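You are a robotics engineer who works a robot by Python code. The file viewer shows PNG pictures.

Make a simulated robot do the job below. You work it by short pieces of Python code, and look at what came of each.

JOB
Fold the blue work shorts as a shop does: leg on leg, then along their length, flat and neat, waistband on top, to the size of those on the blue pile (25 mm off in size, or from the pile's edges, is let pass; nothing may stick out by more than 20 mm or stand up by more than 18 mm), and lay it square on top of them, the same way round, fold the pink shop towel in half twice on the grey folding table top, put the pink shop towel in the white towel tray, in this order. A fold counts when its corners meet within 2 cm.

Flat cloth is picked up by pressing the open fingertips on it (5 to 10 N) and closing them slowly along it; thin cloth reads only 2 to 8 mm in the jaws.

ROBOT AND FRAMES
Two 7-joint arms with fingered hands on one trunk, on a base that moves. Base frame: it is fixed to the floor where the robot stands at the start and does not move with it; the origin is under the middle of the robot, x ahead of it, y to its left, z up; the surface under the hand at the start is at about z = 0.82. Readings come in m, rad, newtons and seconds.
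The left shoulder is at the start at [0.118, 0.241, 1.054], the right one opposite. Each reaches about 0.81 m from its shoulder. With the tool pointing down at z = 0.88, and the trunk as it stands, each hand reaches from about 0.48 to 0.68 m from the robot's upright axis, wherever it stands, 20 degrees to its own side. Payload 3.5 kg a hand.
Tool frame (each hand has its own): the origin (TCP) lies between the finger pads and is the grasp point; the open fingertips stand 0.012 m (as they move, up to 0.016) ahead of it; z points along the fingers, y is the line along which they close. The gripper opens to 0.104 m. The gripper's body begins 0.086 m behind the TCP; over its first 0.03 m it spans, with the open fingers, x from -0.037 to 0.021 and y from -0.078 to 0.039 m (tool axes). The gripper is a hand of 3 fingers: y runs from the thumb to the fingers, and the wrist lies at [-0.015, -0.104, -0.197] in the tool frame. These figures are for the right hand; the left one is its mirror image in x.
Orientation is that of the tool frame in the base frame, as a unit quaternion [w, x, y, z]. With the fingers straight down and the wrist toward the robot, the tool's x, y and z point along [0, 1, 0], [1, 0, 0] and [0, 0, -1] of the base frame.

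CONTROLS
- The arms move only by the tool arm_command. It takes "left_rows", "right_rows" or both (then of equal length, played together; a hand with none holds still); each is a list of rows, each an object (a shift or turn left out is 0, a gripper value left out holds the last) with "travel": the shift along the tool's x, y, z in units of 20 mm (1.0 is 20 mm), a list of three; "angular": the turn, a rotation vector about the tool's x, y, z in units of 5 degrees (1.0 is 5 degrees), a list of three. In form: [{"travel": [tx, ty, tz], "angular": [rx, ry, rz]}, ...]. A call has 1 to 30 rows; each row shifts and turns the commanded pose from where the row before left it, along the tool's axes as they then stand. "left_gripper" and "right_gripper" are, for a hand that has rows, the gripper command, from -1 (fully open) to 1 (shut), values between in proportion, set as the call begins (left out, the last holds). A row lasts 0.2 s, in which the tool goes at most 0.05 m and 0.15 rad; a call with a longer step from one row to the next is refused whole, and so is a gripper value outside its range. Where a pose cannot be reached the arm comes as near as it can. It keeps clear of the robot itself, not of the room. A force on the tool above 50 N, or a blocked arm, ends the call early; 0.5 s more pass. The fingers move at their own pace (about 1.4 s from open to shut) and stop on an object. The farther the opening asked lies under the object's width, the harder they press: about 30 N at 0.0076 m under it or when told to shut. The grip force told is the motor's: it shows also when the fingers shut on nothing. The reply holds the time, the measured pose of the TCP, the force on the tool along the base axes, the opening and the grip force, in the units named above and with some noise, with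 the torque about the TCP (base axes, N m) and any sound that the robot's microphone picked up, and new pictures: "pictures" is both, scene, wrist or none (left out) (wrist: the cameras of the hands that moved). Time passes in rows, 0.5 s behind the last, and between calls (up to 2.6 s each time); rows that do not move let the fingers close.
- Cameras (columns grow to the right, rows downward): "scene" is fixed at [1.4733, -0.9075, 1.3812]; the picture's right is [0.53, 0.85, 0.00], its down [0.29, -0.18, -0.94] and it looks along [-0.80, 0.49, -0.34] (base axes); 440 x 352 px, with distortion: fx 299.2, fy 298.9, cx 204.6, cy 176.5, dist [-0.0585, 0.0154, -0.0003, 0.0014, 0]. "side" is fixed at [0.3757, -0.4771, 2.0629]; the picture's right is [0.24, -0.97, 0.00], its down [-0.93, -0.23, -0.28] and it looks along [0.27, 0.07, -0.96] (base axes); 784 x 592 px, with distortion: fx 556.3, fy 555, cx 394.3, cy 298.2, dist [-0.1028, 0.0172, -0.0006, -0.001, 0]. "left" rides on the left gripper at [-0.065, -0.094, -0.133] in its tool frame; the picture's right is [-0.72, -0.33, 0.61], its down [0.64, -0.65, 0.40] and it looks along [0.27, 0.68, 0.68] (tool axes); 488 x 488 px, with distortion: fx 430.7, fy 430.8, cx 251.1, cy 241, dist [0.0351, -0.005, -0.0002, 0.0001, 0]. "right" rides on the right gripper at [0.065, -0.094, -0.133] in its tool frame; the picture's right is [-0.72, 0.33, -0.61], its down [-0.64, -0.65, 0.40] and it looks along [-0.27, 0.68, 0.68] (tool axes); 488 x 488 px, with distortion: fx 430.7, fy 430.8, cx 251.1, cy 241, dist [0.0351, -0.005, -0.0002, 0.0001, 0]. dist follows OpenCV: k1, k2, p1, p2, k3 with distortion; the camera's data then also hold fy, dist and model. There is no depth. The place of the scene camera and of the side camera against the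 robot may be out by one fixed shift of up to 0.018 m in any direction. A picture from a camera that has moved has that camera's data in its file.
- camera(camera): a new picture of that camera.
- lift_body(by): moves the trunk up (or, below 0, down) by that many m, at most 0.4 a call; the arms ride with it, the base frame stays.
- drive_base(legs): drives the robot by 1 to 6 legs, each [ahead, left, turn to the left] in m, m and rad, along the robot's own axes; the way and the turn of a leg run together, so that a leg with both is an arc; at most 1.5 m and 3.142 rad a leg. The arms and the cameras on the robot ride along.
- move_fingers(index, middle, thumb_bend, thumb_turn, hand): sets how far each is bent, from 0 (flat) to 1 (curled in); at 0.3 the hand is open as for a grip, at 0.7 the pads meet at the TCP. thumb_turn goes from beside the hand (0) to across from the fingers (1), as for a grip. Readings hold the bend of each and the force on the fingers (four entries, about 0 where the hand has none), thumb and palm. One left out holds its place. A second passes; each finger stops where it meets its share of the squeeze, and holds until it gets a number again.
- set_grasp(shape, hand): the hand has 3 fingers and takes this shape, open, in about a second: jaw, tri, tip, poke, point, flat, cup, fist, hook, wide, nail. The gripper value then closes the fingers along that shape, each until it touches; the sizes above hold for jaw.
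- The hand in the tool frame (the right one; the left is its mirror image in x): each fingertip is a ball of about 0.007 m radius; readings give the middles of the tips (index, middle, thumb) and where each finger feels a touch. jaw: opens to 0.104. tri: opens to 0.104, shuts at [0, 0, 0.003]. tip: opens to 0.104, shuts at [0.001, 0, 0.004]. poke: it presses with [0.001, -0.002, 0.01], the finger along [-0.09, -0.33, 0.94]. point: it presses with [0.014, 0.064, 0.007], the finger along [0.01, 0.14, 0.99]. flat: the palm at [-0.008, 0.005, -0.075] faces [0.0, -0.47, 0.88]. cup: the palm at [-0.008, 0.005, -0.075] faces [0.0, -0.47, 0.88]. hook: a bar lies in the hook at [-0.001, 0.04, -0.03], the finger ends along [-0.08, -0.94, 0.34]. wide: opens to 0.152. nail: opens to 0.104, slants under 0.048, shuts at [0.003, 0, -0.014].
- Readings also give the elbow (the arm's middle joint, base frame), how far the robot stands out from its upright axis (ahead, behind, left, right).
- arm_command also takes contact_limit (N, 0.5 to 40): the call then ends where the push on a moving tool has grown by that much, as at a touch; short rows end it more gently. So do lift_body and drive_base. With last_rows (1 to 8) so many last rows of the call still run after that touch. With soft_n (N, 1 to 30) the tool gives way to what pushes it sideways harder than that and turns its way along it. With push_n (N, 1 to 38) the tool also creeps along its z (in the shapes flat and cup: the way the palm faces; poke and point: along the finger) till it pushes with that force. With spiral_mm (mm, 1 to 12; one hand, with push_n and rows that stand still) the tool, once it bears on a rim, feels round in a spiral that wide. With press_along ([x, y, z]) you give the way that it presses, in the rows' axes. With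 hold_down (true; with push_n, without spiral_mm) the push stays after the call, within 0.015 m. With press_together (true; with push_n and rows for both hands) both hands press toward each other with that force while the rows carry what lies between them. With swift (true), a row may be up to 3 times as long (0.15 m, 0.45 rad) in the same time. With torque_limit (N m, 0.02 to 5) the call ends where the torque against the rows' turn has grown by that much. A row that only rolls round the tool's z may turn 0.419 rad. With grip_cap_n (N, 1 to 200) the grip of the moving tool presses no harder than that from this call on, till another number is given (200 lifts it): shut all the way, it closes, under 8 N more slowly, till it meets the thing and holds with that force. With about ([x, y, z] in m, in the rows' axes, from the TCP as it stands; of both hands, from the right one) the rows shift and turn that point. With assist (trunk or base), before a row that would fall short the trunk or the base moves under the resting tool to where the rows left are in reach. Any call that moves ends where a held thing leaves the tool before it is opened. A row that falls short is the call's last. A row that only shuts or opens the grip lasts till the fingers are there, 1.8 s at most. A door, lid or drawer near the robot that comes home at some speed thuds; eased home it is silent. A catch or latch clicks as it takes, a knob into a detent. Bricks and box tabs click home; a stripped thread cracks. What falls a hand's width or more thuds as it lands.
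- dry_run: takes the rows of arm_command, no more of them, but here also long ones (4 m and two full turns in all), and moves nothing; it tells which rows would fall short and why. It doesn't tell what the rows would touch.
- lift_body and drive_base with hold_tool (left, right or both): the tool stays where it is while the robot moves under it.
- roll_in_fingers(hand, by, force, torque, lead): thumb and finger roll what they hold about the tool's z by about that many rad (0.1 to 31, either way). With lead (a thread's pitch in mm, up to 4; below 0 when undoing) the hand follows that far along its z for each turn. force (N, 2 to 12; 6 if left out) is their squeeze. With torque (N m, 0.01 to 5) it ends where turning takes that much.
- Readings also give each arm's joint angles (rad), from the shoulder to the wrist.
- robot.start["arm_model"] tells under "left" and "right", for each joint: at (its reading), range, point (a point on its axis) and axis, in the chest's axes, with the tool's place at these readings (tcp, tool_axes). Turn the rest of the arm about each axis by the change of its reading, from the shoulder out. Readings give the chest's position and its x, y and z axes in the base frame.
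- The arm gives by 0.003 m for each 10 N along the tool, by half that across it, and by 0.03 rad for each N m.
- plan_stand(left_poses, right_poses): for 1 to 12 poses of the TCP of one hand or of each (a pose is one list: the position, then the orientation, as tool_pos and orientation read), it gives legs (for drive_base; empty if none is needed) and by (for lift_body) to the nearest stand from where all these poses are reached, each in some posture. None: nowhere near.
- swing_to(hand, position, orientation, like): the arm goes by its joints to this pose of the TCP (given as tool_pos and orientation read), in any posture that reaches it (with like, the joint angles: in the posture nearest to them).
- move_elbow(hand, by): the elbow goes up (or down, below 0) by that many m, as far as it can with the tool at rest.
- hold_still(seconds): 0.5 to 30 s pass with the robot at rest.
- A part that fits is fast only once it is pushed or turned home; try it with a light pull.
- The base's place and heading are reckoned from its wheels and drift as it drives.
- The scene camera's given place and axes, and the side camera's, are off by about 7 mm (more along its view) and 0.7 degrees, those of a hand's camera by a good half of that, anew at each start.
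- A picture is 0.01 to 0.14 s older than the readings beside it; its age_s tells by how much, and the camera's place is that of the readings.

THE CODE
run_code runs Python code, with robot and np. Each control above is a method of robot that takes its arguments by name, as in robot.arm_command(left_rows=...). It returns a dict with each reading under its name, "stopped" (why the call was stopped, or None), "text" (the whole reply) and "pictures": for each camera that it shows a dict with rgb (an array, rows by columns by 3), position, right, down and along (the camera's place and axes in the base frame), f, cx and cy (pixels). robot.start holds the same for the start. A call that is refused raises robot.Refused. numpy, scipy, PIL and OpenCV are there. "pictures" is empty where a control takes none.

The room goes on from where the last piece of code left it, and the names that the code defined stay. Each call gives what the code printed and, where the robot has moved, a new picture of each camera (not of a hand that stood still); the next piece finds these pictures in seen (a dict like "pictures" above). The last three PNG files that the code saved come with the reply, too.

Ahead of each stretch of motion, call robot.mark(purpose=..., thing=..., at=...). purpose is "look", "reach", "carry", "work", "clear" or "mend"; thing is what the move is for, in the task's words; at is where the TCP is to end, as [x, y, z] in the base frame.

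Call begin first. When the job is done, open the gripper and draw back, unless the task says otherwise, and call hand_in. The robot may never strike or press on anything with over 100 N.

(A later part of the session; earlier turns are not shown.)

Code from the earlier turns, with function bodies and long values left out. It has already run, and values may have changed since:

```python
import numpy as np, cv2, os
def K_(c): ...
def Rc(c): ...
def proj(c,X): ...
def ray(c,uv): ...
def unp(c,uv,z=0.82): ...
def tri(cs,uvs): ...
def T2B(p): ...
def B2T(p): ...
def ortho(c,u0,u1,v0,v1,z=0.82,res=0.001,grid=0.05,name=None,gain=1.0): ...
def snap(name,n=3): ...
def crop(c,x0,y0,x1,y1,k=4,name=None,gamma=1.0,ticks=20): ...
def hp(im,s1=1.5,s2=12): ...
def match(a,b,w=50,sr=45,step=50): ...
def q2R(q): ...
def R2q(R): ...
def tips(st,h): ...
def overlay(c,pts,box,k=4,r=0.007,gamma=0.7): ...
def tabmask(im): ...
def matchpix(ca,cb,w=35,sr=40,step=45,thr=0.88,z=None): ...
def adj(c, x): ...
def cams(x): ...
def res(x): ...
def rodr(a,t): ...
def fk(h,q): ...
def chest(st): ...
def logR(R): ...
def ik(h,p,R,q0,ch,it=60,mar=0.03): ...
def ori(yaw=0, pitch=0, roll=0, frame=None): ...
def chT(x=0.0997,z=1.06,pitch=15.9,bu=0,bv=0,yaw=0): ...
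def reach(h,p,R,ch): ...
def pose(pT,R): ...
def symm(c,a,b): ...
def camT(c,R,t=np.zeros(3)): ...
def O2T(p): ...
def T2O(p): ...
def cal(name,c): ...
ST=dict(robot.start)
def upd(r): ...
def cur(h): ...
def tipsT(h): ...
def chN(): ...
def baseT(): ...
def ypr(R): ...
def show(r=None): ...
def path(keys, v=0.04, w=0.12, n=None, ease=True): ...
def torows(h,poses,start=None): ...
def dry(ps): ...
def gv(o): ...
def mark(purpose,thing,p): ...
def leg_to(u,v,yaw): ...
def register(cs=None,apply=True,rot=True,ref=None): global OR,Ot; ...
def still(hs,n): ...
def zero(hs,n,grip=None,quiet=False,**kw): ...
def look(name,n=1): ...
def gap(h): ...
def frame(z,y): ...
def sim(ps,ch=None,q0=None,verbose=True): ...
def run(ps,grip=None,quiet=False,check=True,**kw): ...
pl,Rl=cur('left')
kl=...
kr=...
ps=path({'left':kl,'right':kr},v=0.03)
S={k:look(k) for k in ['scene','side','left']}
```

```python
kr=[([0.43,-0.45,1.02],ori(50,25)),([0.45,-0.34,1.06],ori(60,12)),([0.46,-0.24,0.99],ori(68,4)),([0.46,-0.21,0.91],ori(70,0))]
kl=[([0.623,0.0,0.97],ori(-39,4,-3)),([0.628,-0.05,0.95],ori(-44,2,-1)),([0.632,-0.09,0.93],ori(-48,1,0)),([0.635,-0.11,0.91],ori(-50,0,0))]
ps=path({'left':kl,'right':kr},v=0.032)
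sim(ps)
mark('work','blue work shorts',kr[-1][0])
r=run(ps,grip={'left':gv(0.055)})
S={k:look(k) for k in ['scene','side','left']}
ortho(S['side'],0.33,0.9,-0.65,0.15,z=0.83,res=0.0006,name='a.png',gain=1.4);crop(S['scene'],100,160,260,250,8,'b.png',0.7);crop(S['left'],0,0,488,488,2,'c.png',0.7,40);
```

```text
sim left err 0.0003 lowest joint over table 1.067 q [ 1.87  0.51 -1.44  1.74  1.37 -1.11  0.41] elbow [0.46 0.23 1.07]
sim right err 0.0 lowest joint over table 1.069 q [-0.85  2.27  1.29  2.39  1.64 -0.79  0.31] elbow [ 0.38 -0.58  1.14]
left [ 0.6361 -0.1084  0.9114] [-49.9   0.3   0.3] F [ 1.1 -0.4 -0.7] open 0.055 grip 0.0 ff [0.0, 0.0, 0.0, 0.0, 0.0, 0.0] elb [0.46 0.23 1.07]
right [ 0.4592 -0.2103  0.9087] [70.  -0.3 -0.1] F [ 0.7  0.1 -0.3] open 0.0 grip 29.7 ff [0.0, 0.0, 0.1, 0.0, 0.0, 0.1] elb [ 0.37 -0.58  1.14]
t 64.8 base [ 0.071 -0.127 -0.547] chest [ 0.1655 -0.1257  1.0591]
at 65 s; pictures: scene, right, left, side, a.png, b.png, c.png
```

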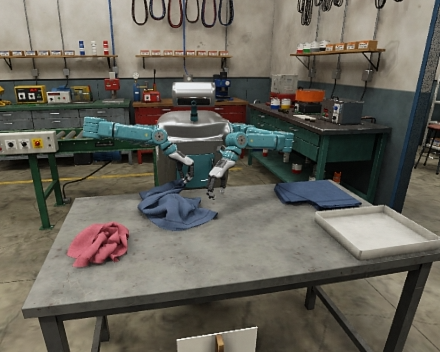

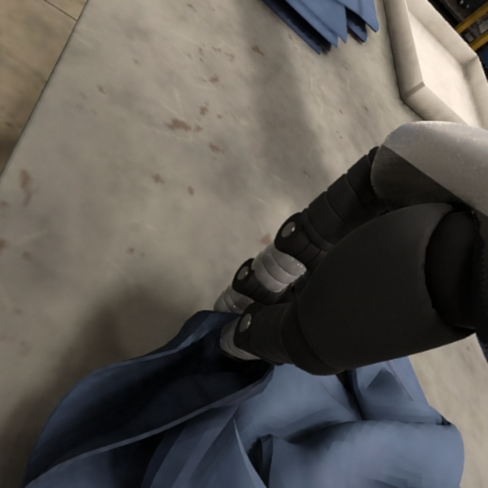

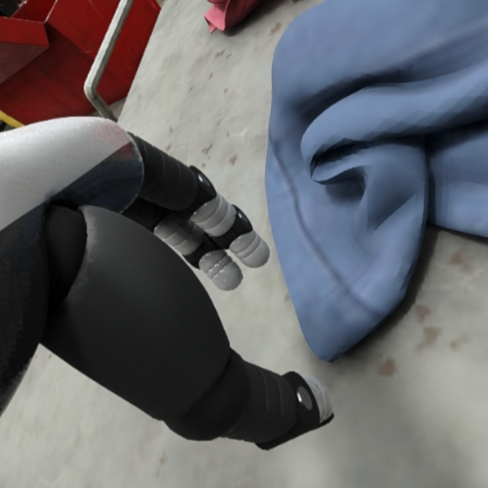

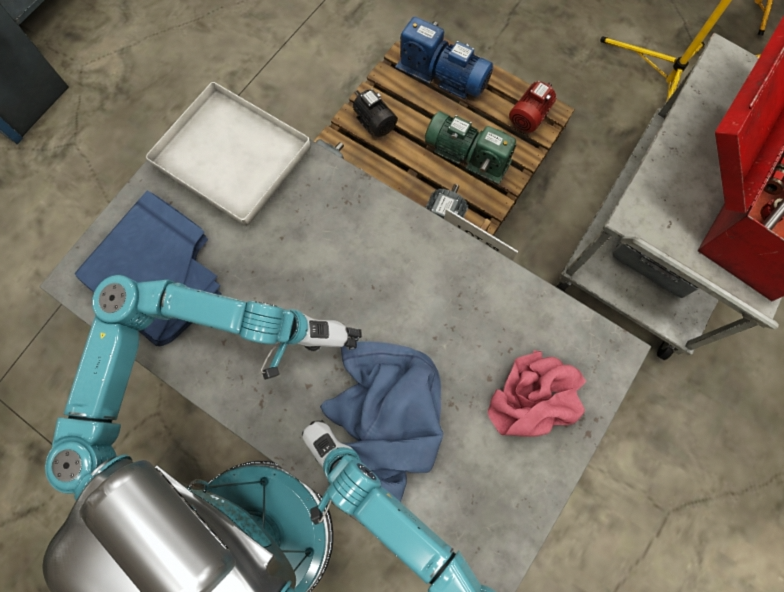

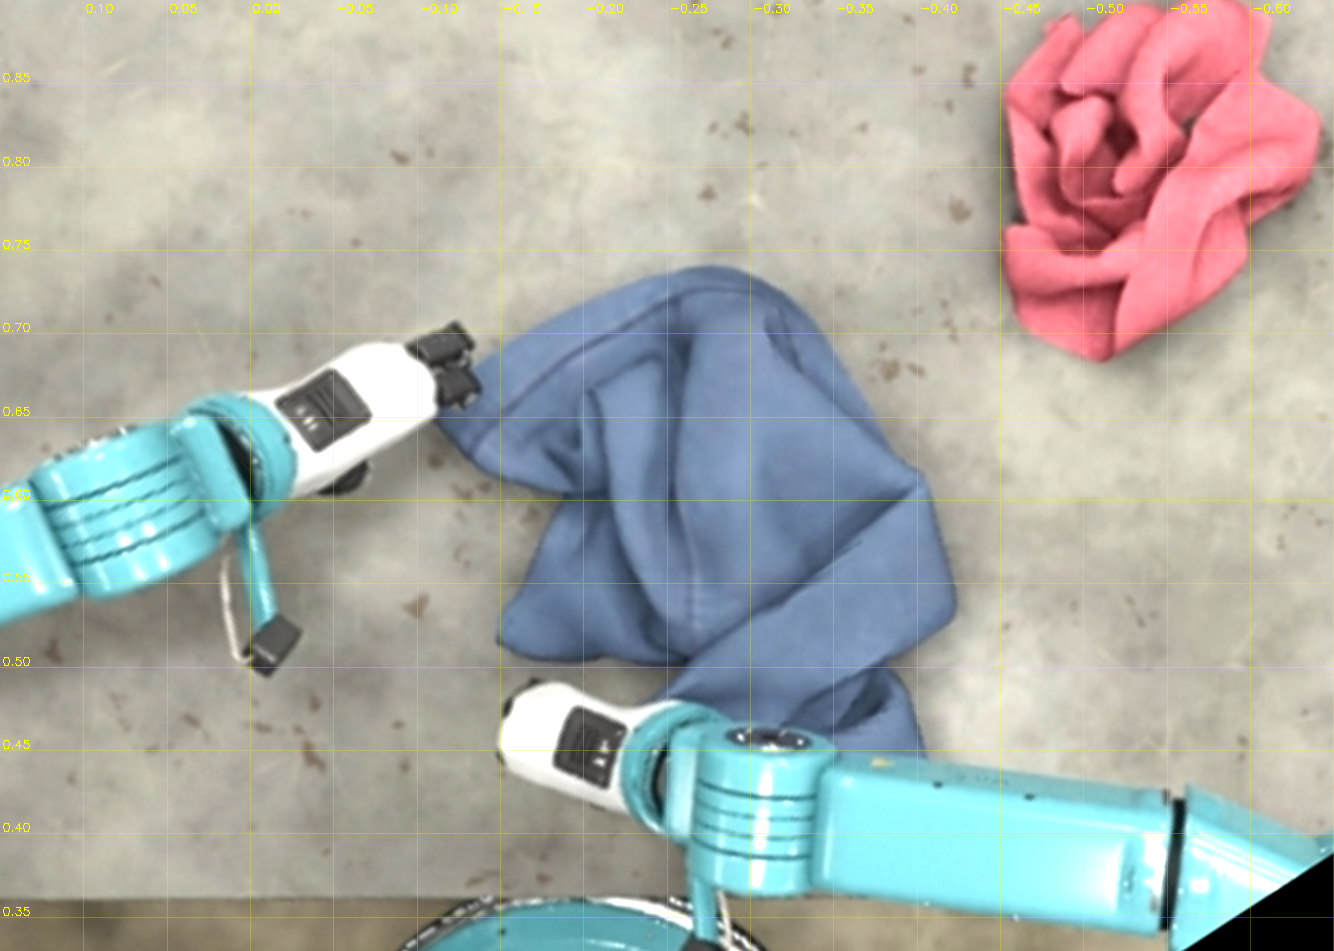

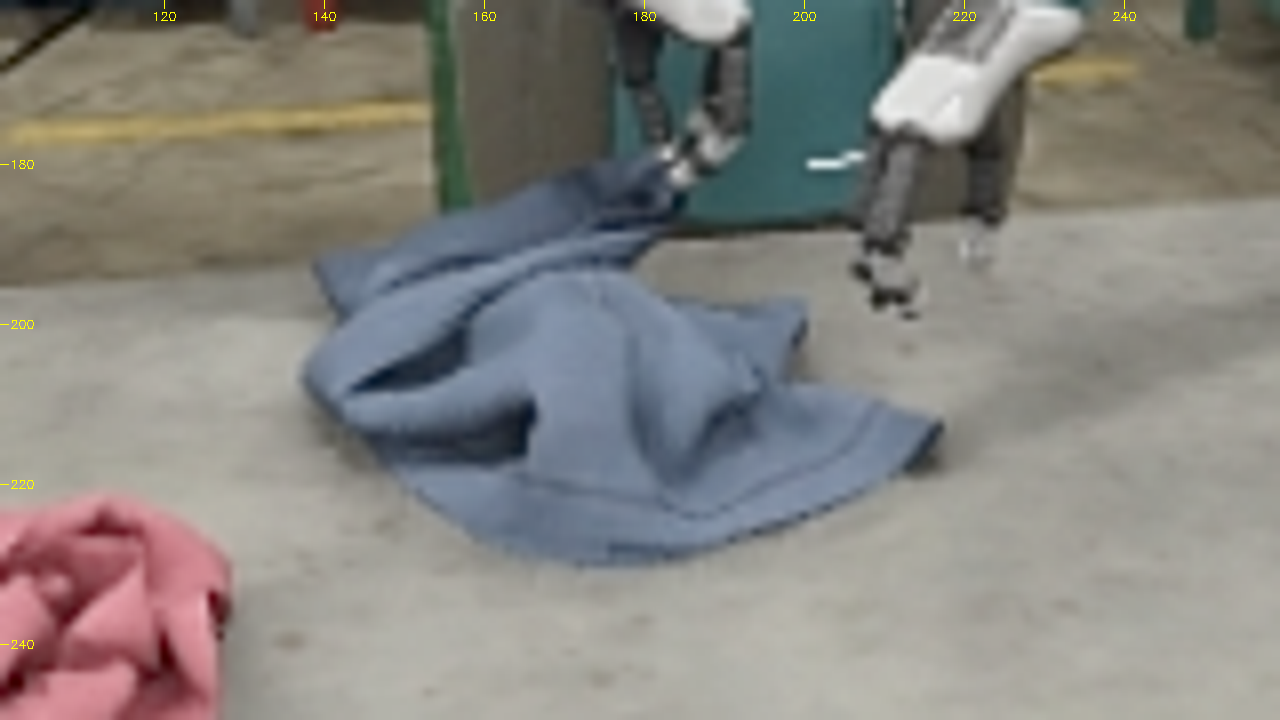

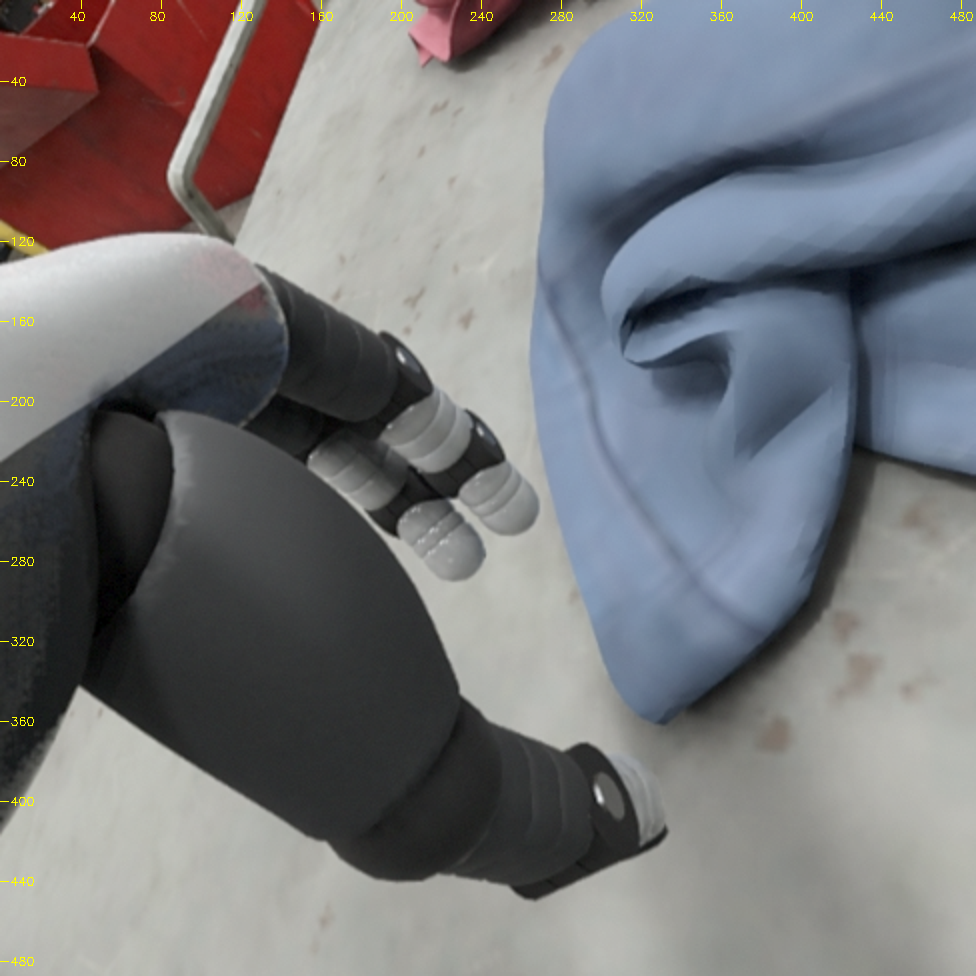

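```python
register([S['left']],apply=False)
print(tri([S['left'],S['side']],[(331,360),(342,345)]),unp(S['left'],[(331,360),(300,315),(383,315),(405,292),(360,320)],0.83))
fL=np.array([0.660,-0.129,0]);tL=np.array([0.618,-0.172,0]);pL=(fL+tL)/2+[0,0,0.842];yawL=np.degrees(np.arctan2(*(fL-tL)[[1,0]]));print(pL,yawL)
kl=[([0.637,-0.12,0.91],ori(-20)),([0.639,-0.14,0.895],ori(25)),(pL+[0,0,0.025],ori(yawL)),(pL,ori(yawL))]
kr=[([0.46,-0.24,0.96],ori(68,4)),([0.49,-0.36,1.0],frame([0,0.6,-0.8],[0.7,0.5,0.4])),([0.51,-0.42,1.01],frame([0,0.85,-0.5],[0.95,0.15,0.2])),([0.52,-0.44,1.01],frame([0.05,1,-0.25],[1,0,0]))]
ps=path({'left':kl,'right':kr},v=0.035,w=0.13);dry(ps);sim(ps);
```

```text
register 12 [-0.0002 -0.0028  0.0001] rms 0.000325066323085003
(array([ 0.6551, -0.1078,  0.8241]), [0.0013, 0.0013]) [[ 0.6525 -0.1059  0.83  ]
 [ 0.6777 -0.1298  0.83  ]
 [ 0.626  -0.1319  0.83  ]
 [ 0.6156 -0.1445  0.83  ]
 [ 0.6386 -0.1286  0.83  ]]
[ 0.639  -0.1505  0.842 ] 45.67403689798447
dry: 19 rows; every row is in reach
left fingertips at the last pose, as now bent (base frame): [[0.58, -0.351, 0.838], [0.574, -0.336, 0.838], [0.515, -0.376, 0.839]]
right fingertips at the last pose, as now bent (base frame): [[0.341, -0.589, 1.015], [0.34, -0.593, 0.996], [0.333, -0.588, 1.005]]
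sim left err 0.0002 lowest joint over table 1.039 q [ 1.85 -0.09 -1.62  1.32  1.05 -1.9   2.14] elbow [0.48 0.06 1.05]
sim right err 0.0002 lowest joint over table 1.042 q [-0.96  1.29  1.27  2.07  2.69 -0.68  0.18] elbow [ 0.13 -0.66  1.03]
at 65 s; pictures: scene, side
```

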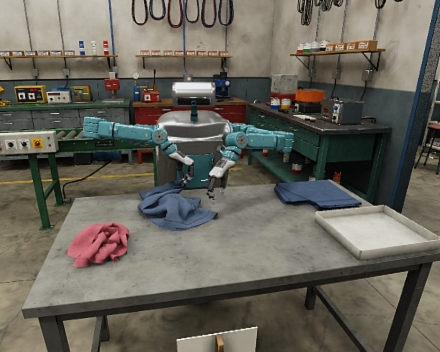

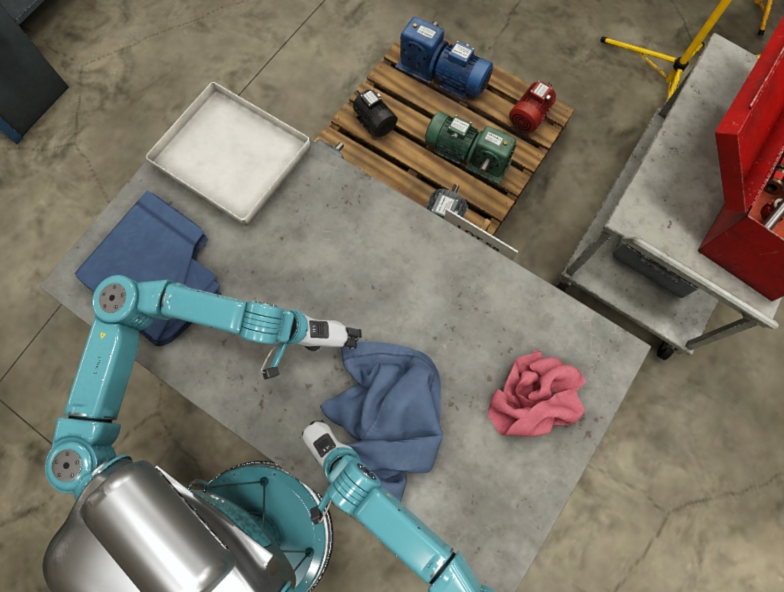

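```python
mark('reach','blue work shorts',pL)
r=run(ps,grip={'left':gv(0.048),'right':gv(0.08)})
r=zero(['left'],5,push_n=8)
print(tipsT('left'),ST['left_torque'])
```

```text
left [ 0.6382 -0.151   0.841 ] [45.1 -0.   0.3] F [ 1.3 -0.1  0. ] open 0.0467 grip 0.0 ff [0.1, 0.0, 0.0, 0.0, 0.0, 0.0] elb [0.48 0.06 1.06]
right [ 0.52   -0.4418  1.0094] [-2.8  0.4 76.1] F [ 0.2  0.4 -0.1] open 0.0784 grip 0.0 ff [0.0, 0.0, 0.0, 0.0, 0.1, 0.1] elb [ 0.13 -0.66  1.  ]
t 69.2 base [ 0.071 -0.127 -0.547] chest [ 0.165  -0.126   1.0597]
left [ 0.6395 -0.1507  0.8328] [45.1  0.3  0. ] F [-1.  -0.2  7.7] open 0.0468 grip 0.2 ff [0.0, 0.0, 0.0, 0.0, 0.0, 0.1] elb [0.49 0.05 1.05]
right [ 0.5196 -0.442   1.0092] [-2.8  0.4 76.1] F [ 0.8 -0.7  0.2] open 0.0784 grip 0.0 ff [0.0, 0.0, 0.0, 0.1, 0.0, 0.1] elb [ 0.13 -0.66  1.  ]
t 70.5 base [ 0.071 -0.127 -0.547] chest [ 0.1637 -0.1266  1.0601]
[[ 0.6656 -0.1329  0.8293]
 [ 0.6541 -0.1211  0.8292]
 [ 0.617  -0.1736  0.8298]] [0.05, -0.1, 0.01]
at 71 s; pictures: scene, right, left, side
```

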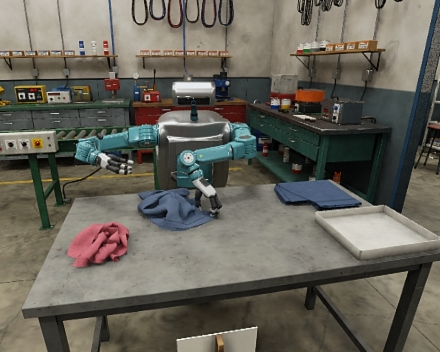

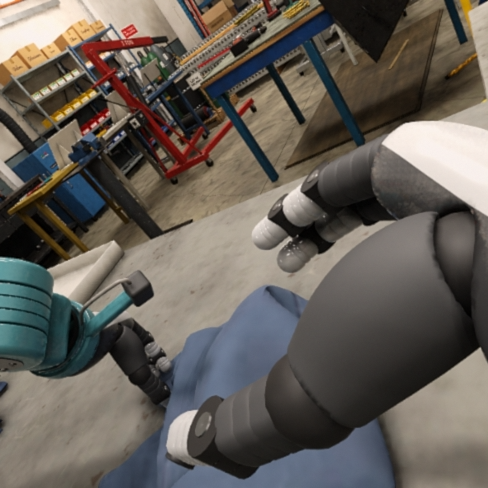

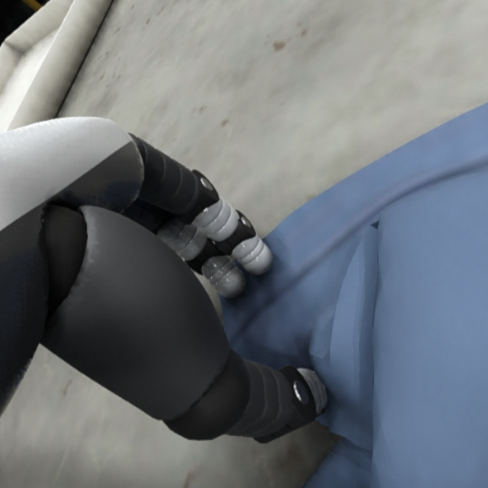

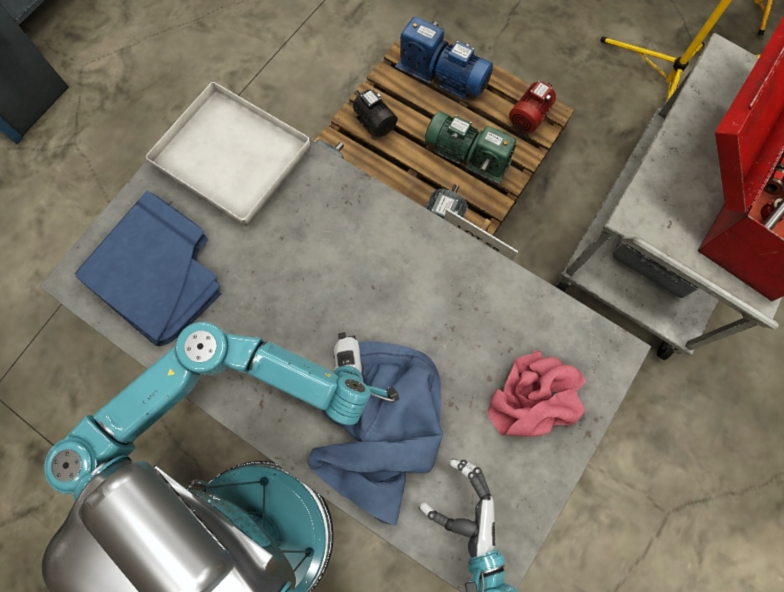

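```python
p,R=cur('left')
ps={'left':[(p,R@rodr([1,0,0],-np.radians(0.6)))]*10}
r=run(ps,grip={'left':1},push_n=8)
print(tipsT('left'),gap('left'))
c=look('left');crop(c,180,160,470,470,3,'a.png',0.6);
```

```text
left [ 0.6389 -0.1513  0.8348] [45.3  0.6 -0.3] F [1.4 1.4 8.7] open 0.0005 grip 21.6 ff [0.1, 0.0, 0.1, 0.1, 0.0, 0.0] elb [0.48 0.05 1.06]
right [ 0.5195 -0.4419  1.0093] [-2.8  0.4 76.1] F [ 0.   0.  -0.5] open 0.0784 grip 0.2 ff [0.1, 0.0, 0.1, 0.1, 0.1, 0.0] elb [ 0.13 -0.66  1.  ]
t 73.1 base [ 0.071 -0.127 -0.547] chest [ 0.1637 -0.1266  1.0601]
[[ 0.6471 -0.152   0.8302]
 [ 0.6336 -0.1404  0.8303]
 [ 0.6248 -0.1659  0.8304]] [0.0256 0.0243]
at 74 s; pictures: scene, left, side, a.png
```

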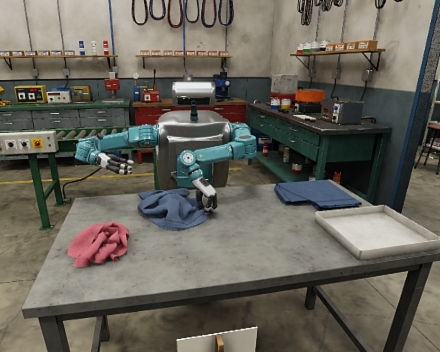

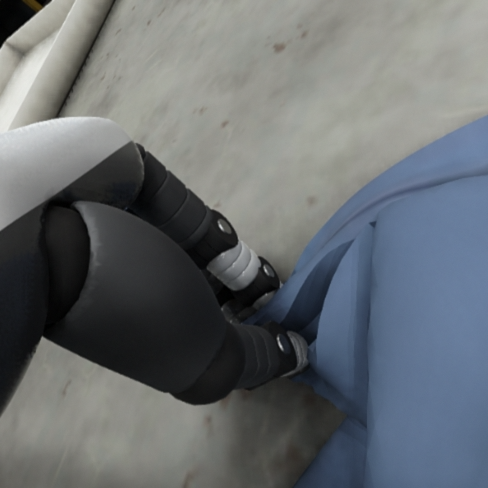

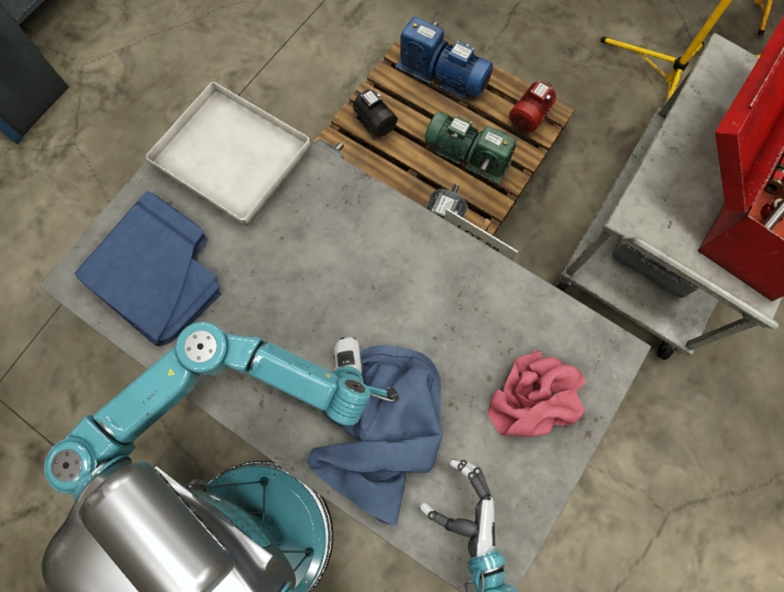

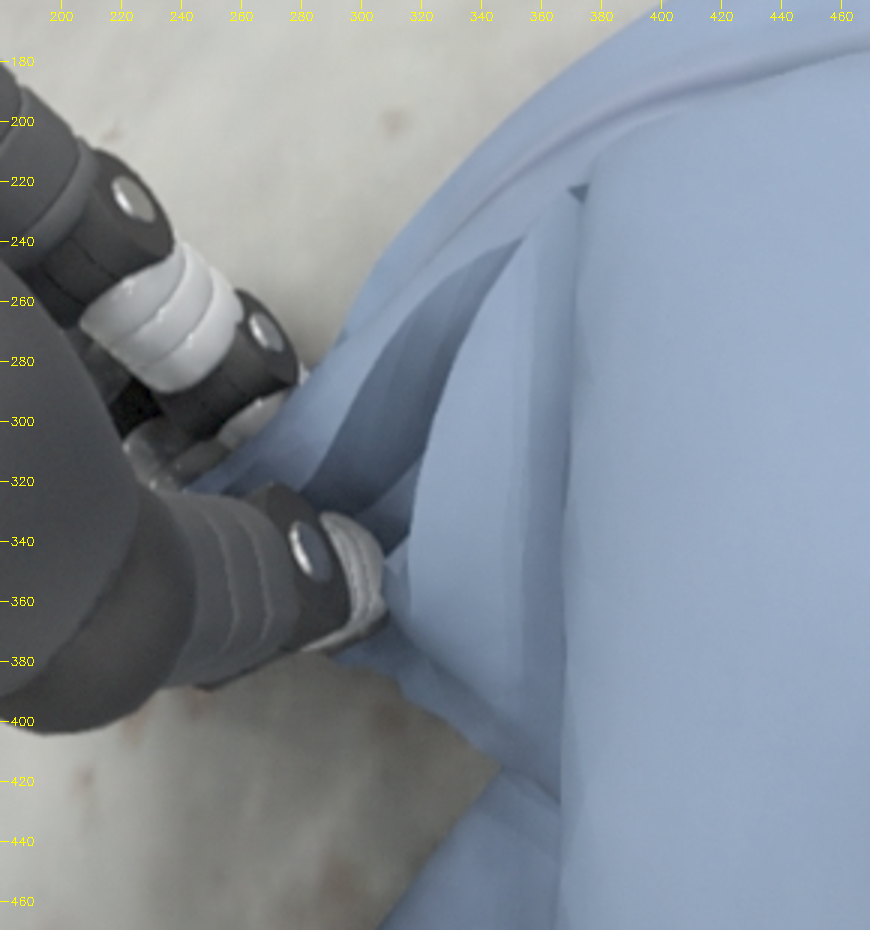

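```python
p,R=cur('left')
kl=[(p+[0,0,0.05],ori(42,2)),([0.65,-0.11,1.12],ori(5,20)),([0.65,-0.08,1.41],ori(-28,45))]
ps=path({'left':kl},v=0.03,w=0.1);sim(ps)
mark('work','blue work shorts',kl[-1][0])
r=run(ps);print(gap('left'))
r=upd(robot.hold_still(seconds=2));print(gap('left'))
S={k:look(k) for k in ['scene','side','right']}
crop(S['scene'],140,30,280,240,5,'a.png',0.6,10);crop(S['right'],0,0,488,488,2,'b.png',0.6,40);crop(S['side'],230,250,450,470,4,'c.png',0.6);
```

```text
sim left err 0.0002 lowest joint over table 1.045 q [ 2.56  0.35 -1.06  1.18  1.28 -1.22  0.53] elbow [0.4  0.19 1.26]
left [ 0.6522 -0.0828  1.4052] [-27.8  44.4   0.1] F [-0.4 -0.8 -1.5] open 0.0 grip 29.7 ff [0.0, 0.1, 0.1, 0.0, 0.0, 0.0] elb [0.4  0.2  1.26]
right [ 0.5202 -0.4421  1.009 ] [-2.8  0.4 76.1] F [-0.3 -0.3  0.9] open 0.0784 grip 0.0 ff [0.0, 0.1, 0.1, 0.0, 0.0, 0.1] elb [ 0.13 -0.66  1.  ]
t 78.2 base [ 0.071 -0.127 -0.547] chest [ 0.1655 -0.1268  1.0605]
[0.018 0.012]
[0.018 0.012]
at 83 s; pictures: scene, left, side, a.png, b.png, c.png
```

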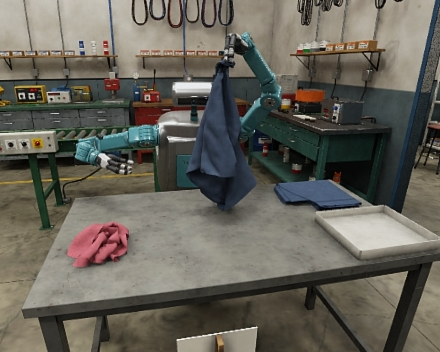

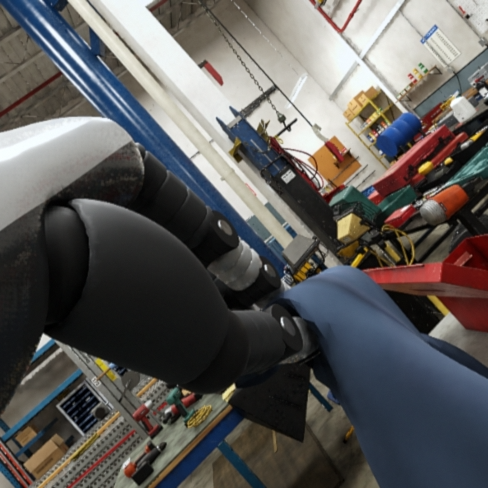

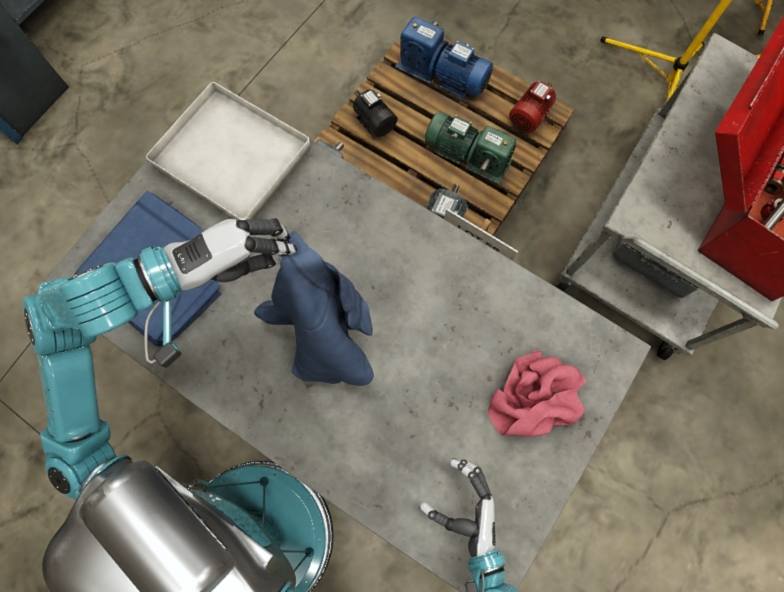

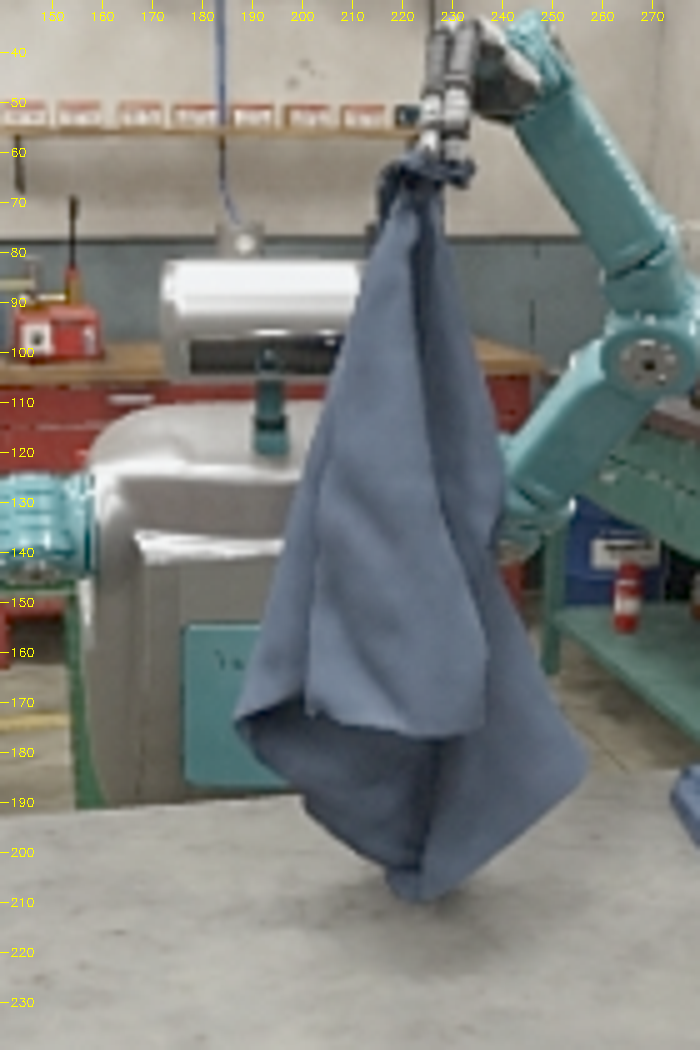

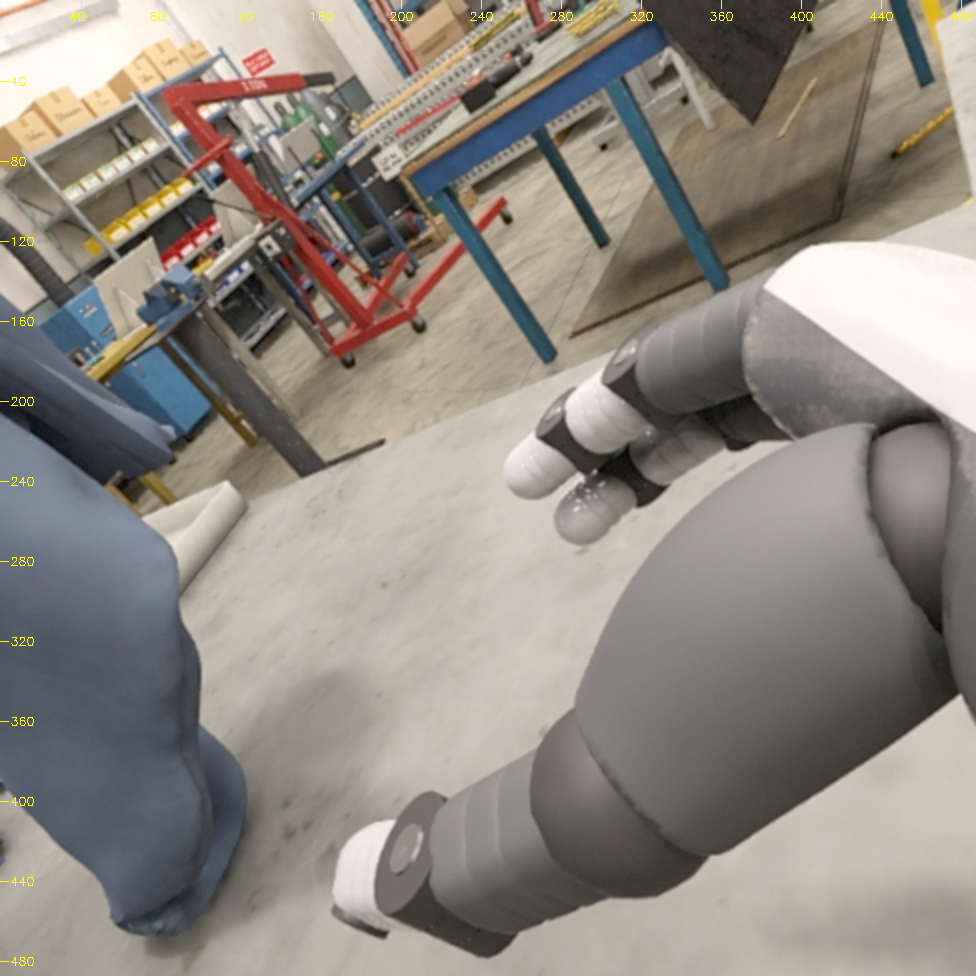

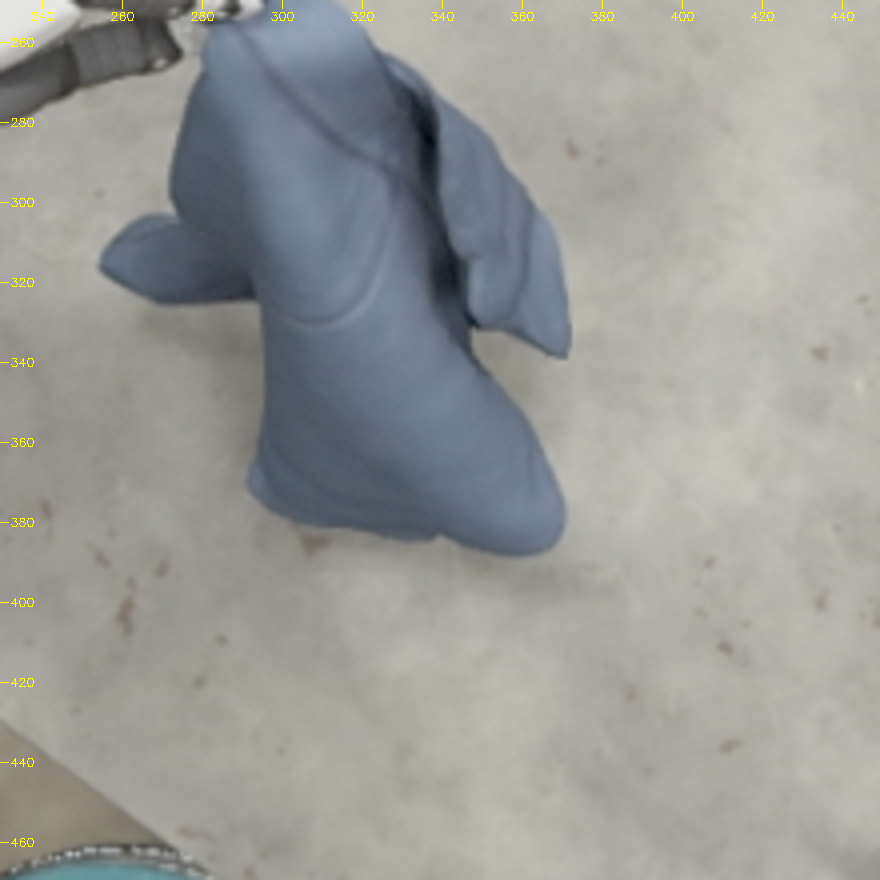

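```python
S={k:look(k) for k in ['scene','side','right']}
S={k:look(k) for k in ['scene','side','right']}
crop(S['scene'],180,100,260,200,10,'a.png',0.5,10);crop(S['right'],0,120,160,320,5,'b.png',0.5,20);crop(S['side'],300,240,400,360,9,'c.png',0.5,10);
print(tri([S['side'],S['scene'],S['right']],[(371,339),(202.5,172.5),(86,228)]))
```

```text
(array([ 0.6793, -0.1797,  1.0183]), [0.0076, 0.0071, 0.0058])
at 85 s; pictures: a.png, b.png, c.png
```

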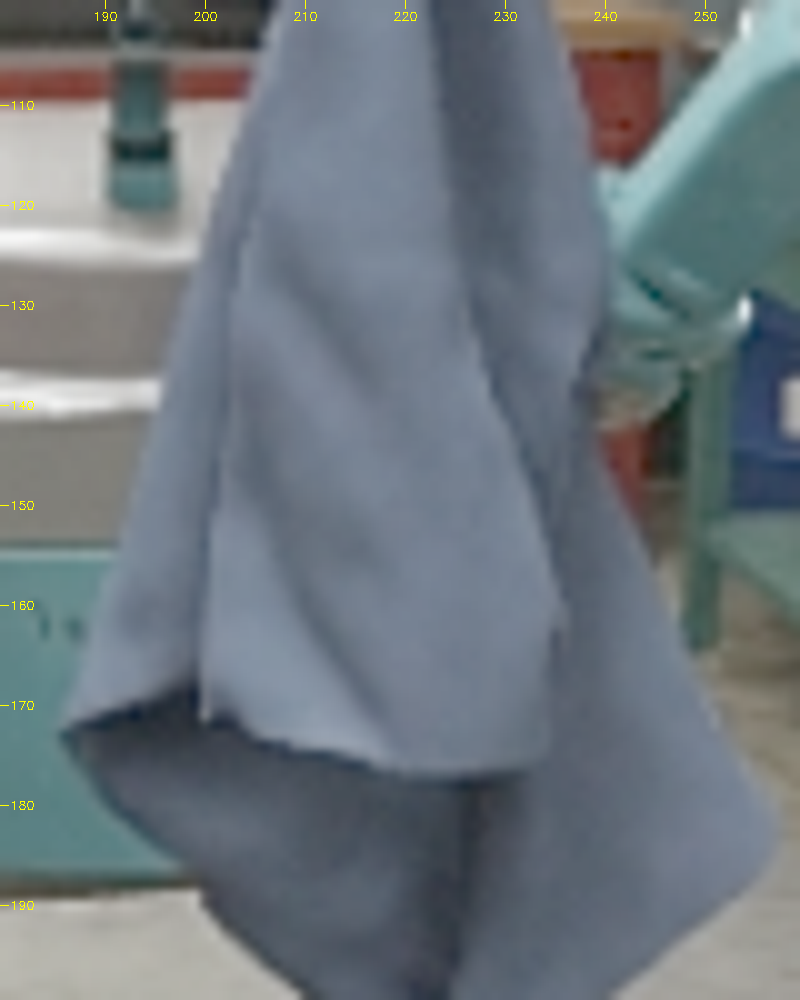

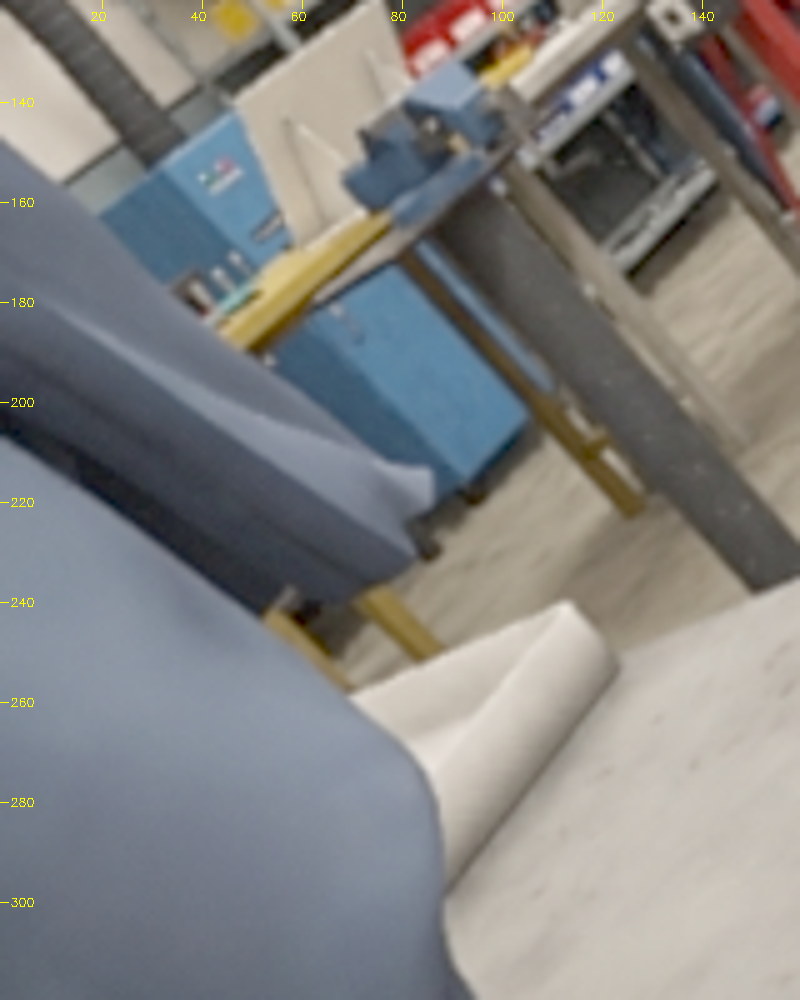

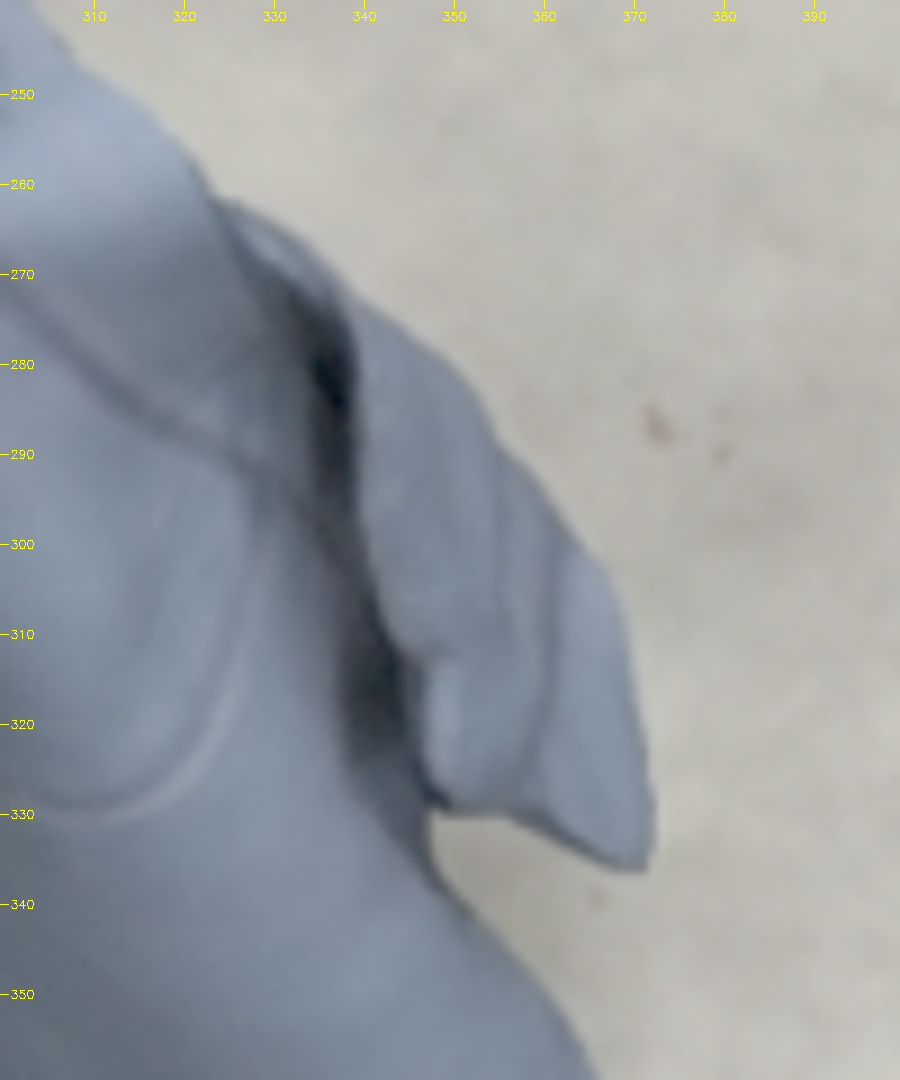

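```python
S={k:look(k,3) for k in ['scene','side','right']}
def enh(c,x0,y0,x1,y1,k,name,ticks=10,amt=2.5):
    g=c['rgb'].astype(np.float32);b=cv2.GaussianBlur(g,(0,0),4)
    d=dict(c);d['rgb']=np.clip(b+(g-b)*amt,0,255).astype(np.uint8)
    return crop(d,x0,y0,x1,y1,k,name,0.55,ticks)
enh(S['scene'],180,55,265,215,7,'a.png');enh(S['right'],0,120,160,480,3,'b.png',20);enh(S['side'],250,225,390,395,7,'c.png')
G=cur('left')[0]
def along(c,uv,G,r,near=True):
    d=ray(c,uv)[0];o=c['position']-G;b=o@d;q=b*b-(o@o-r*r)
    if q<0: return None
    return c['position']+d*(-b-np.sqrt(q) if near else -b+np.sqrt(q))
for uv in [(200,171),(206,173),(220,177),(234,175),(186,173),(200,168),(257,183),(222,209)]:
    d=ray(S['scene'],uv)[0]
    for u in [0.58,0.63,0.68,0.73]:
        X=S['scene']['position']+d*(u-S['scene']['position'][0])/d[0]
        print(uv,X.round(3),'dist %.3f'%np.linalg.norm(X-G),proj(S['side'],X)[0].round(),proj(S['right'],X)[0].round())
```

```text
(200, 171) [ 0.58  -0.164  0.988] dist 0.431 [336. 375.] [ 33. 336.]
(200, 171) [ 0.63  -0.173  1.005] dist 0.410 [354. 355.] [ 59. 279.]
(200, 171) [ 0.68  -0.182  1.023] dist 0.395 [372. 335.] [ 82. 229.]
(200, 171) [ 0.73  -0.191  1.041] dist 0.388 [391. 314.] [103. 184.]
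(206, 173) [ 0.58  -0.139  0.978] dist 0.437 [326. 369.] [ 27. 347.]
(206, 173) [ 0.63  -0.15   0.996] dist 0.415 [344. 350.] [ 53. 291.]
(206, 173) [ 0.68  -0.16   1.014] dist 0.399 [363. 330.] [ 76. 242.]
(206, 173) [ 0.73  -0.17   1.032] dist 0.391 [381. 309.] [ 97. 197.]
(220, 177) [ 0.58  -0.081  0.957] dist 0.454 [304. 355.] [ 14. 368.]
(220, 177) [ 0.63  -0.094  0.976] dist 0.430 [322. 336.] [ 39. 315.]
(220, 177) [ 0.68  -0.106  0.995] dist 0.412 [341. 317.] [ 62. 267.]
(220, 177) [ 0.73  -0.119  1.014] dist 0.400 [360. 298.] [ 82. 224.]
(234, 175) [ 0.58  -0.022  0.961] dist 0.453 [280. 338.] [-17. 371.]
(234, 175) [ 0.63  -0.037  0.98 ] dist 0.428 [299. 320.] [ 10. 321.]
(234, 175) [ 0.68  -0.052  0.999] dist 0.408 [319. 302.] [ 34. 276.]
(234, 175) [ 0.73  -0.068  1.018] dist 0.395 [339. 283.] [ 55. 233.]
(186, 173) [ 0.58  -0.221  0.983] dist 0.450 [360. 392.] [ 74. 329.]
(186, 173) [ 0.63  -0.227  1.001] dist 0.430 [377. 371.] [ 97. 269.]
(186, 173) [ 0.68  -0.234  1.019] dist 0.416 [395. 350.] [118. 217.]
(186, 173) [ 0.73  -0.24   1.036] dist 0.408 [412. 329.] [136. 170.]
(200, 168) [ 0.58  -0.164  1.   ] dist 0.419 [335. 375.] [ 21. 326.]
(200, 168) [ 0.63  -0.173  1.018] dist 0.398 [353. 354.] [ 49. 270.]
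(200, 168) [ 0.68  -0.182  1.035] dist 0.384 [372. 334.] [ 74. 220.]
(200, 168) [ 0.73  -0.191  1.052] dist 0.378 [391. 313.] [ 95. 176.]
(257, 183) [0.58  0.082 0.918] dist 0.518 [245. 316.] [-26. 401.]
(257, 183) [0.63  0.061 0.939] dist 0.488 [265. 300.] [ -2. 355.]
(257, 183) [0.68  0.041 0.96 ] dist 0.463 [285. 283.] [ 20. 312.]
(257, 183) [0.73  0.021 0.981] dist 0.444 [305. 266.] [ 40. 271.]
(222, 209) [ 0.58  -0.069  0.81 ] dist 0.599 [309. 363.] [107. 445.]
(222, 209) [ 0.63  -0.082  0.835] dist 0.570 [326. 346.] [122. 392.]
(222, 209) [ 0.68  -0.095  0.861] dist 0.545 [342. 329.] [135. 344.]
(222, 209) [ 0.73  -0.109  0.887] dist 0.525 [359. 311.] [148. 299.]
at 85 s; pictures: a.png, b.png, c.png
```

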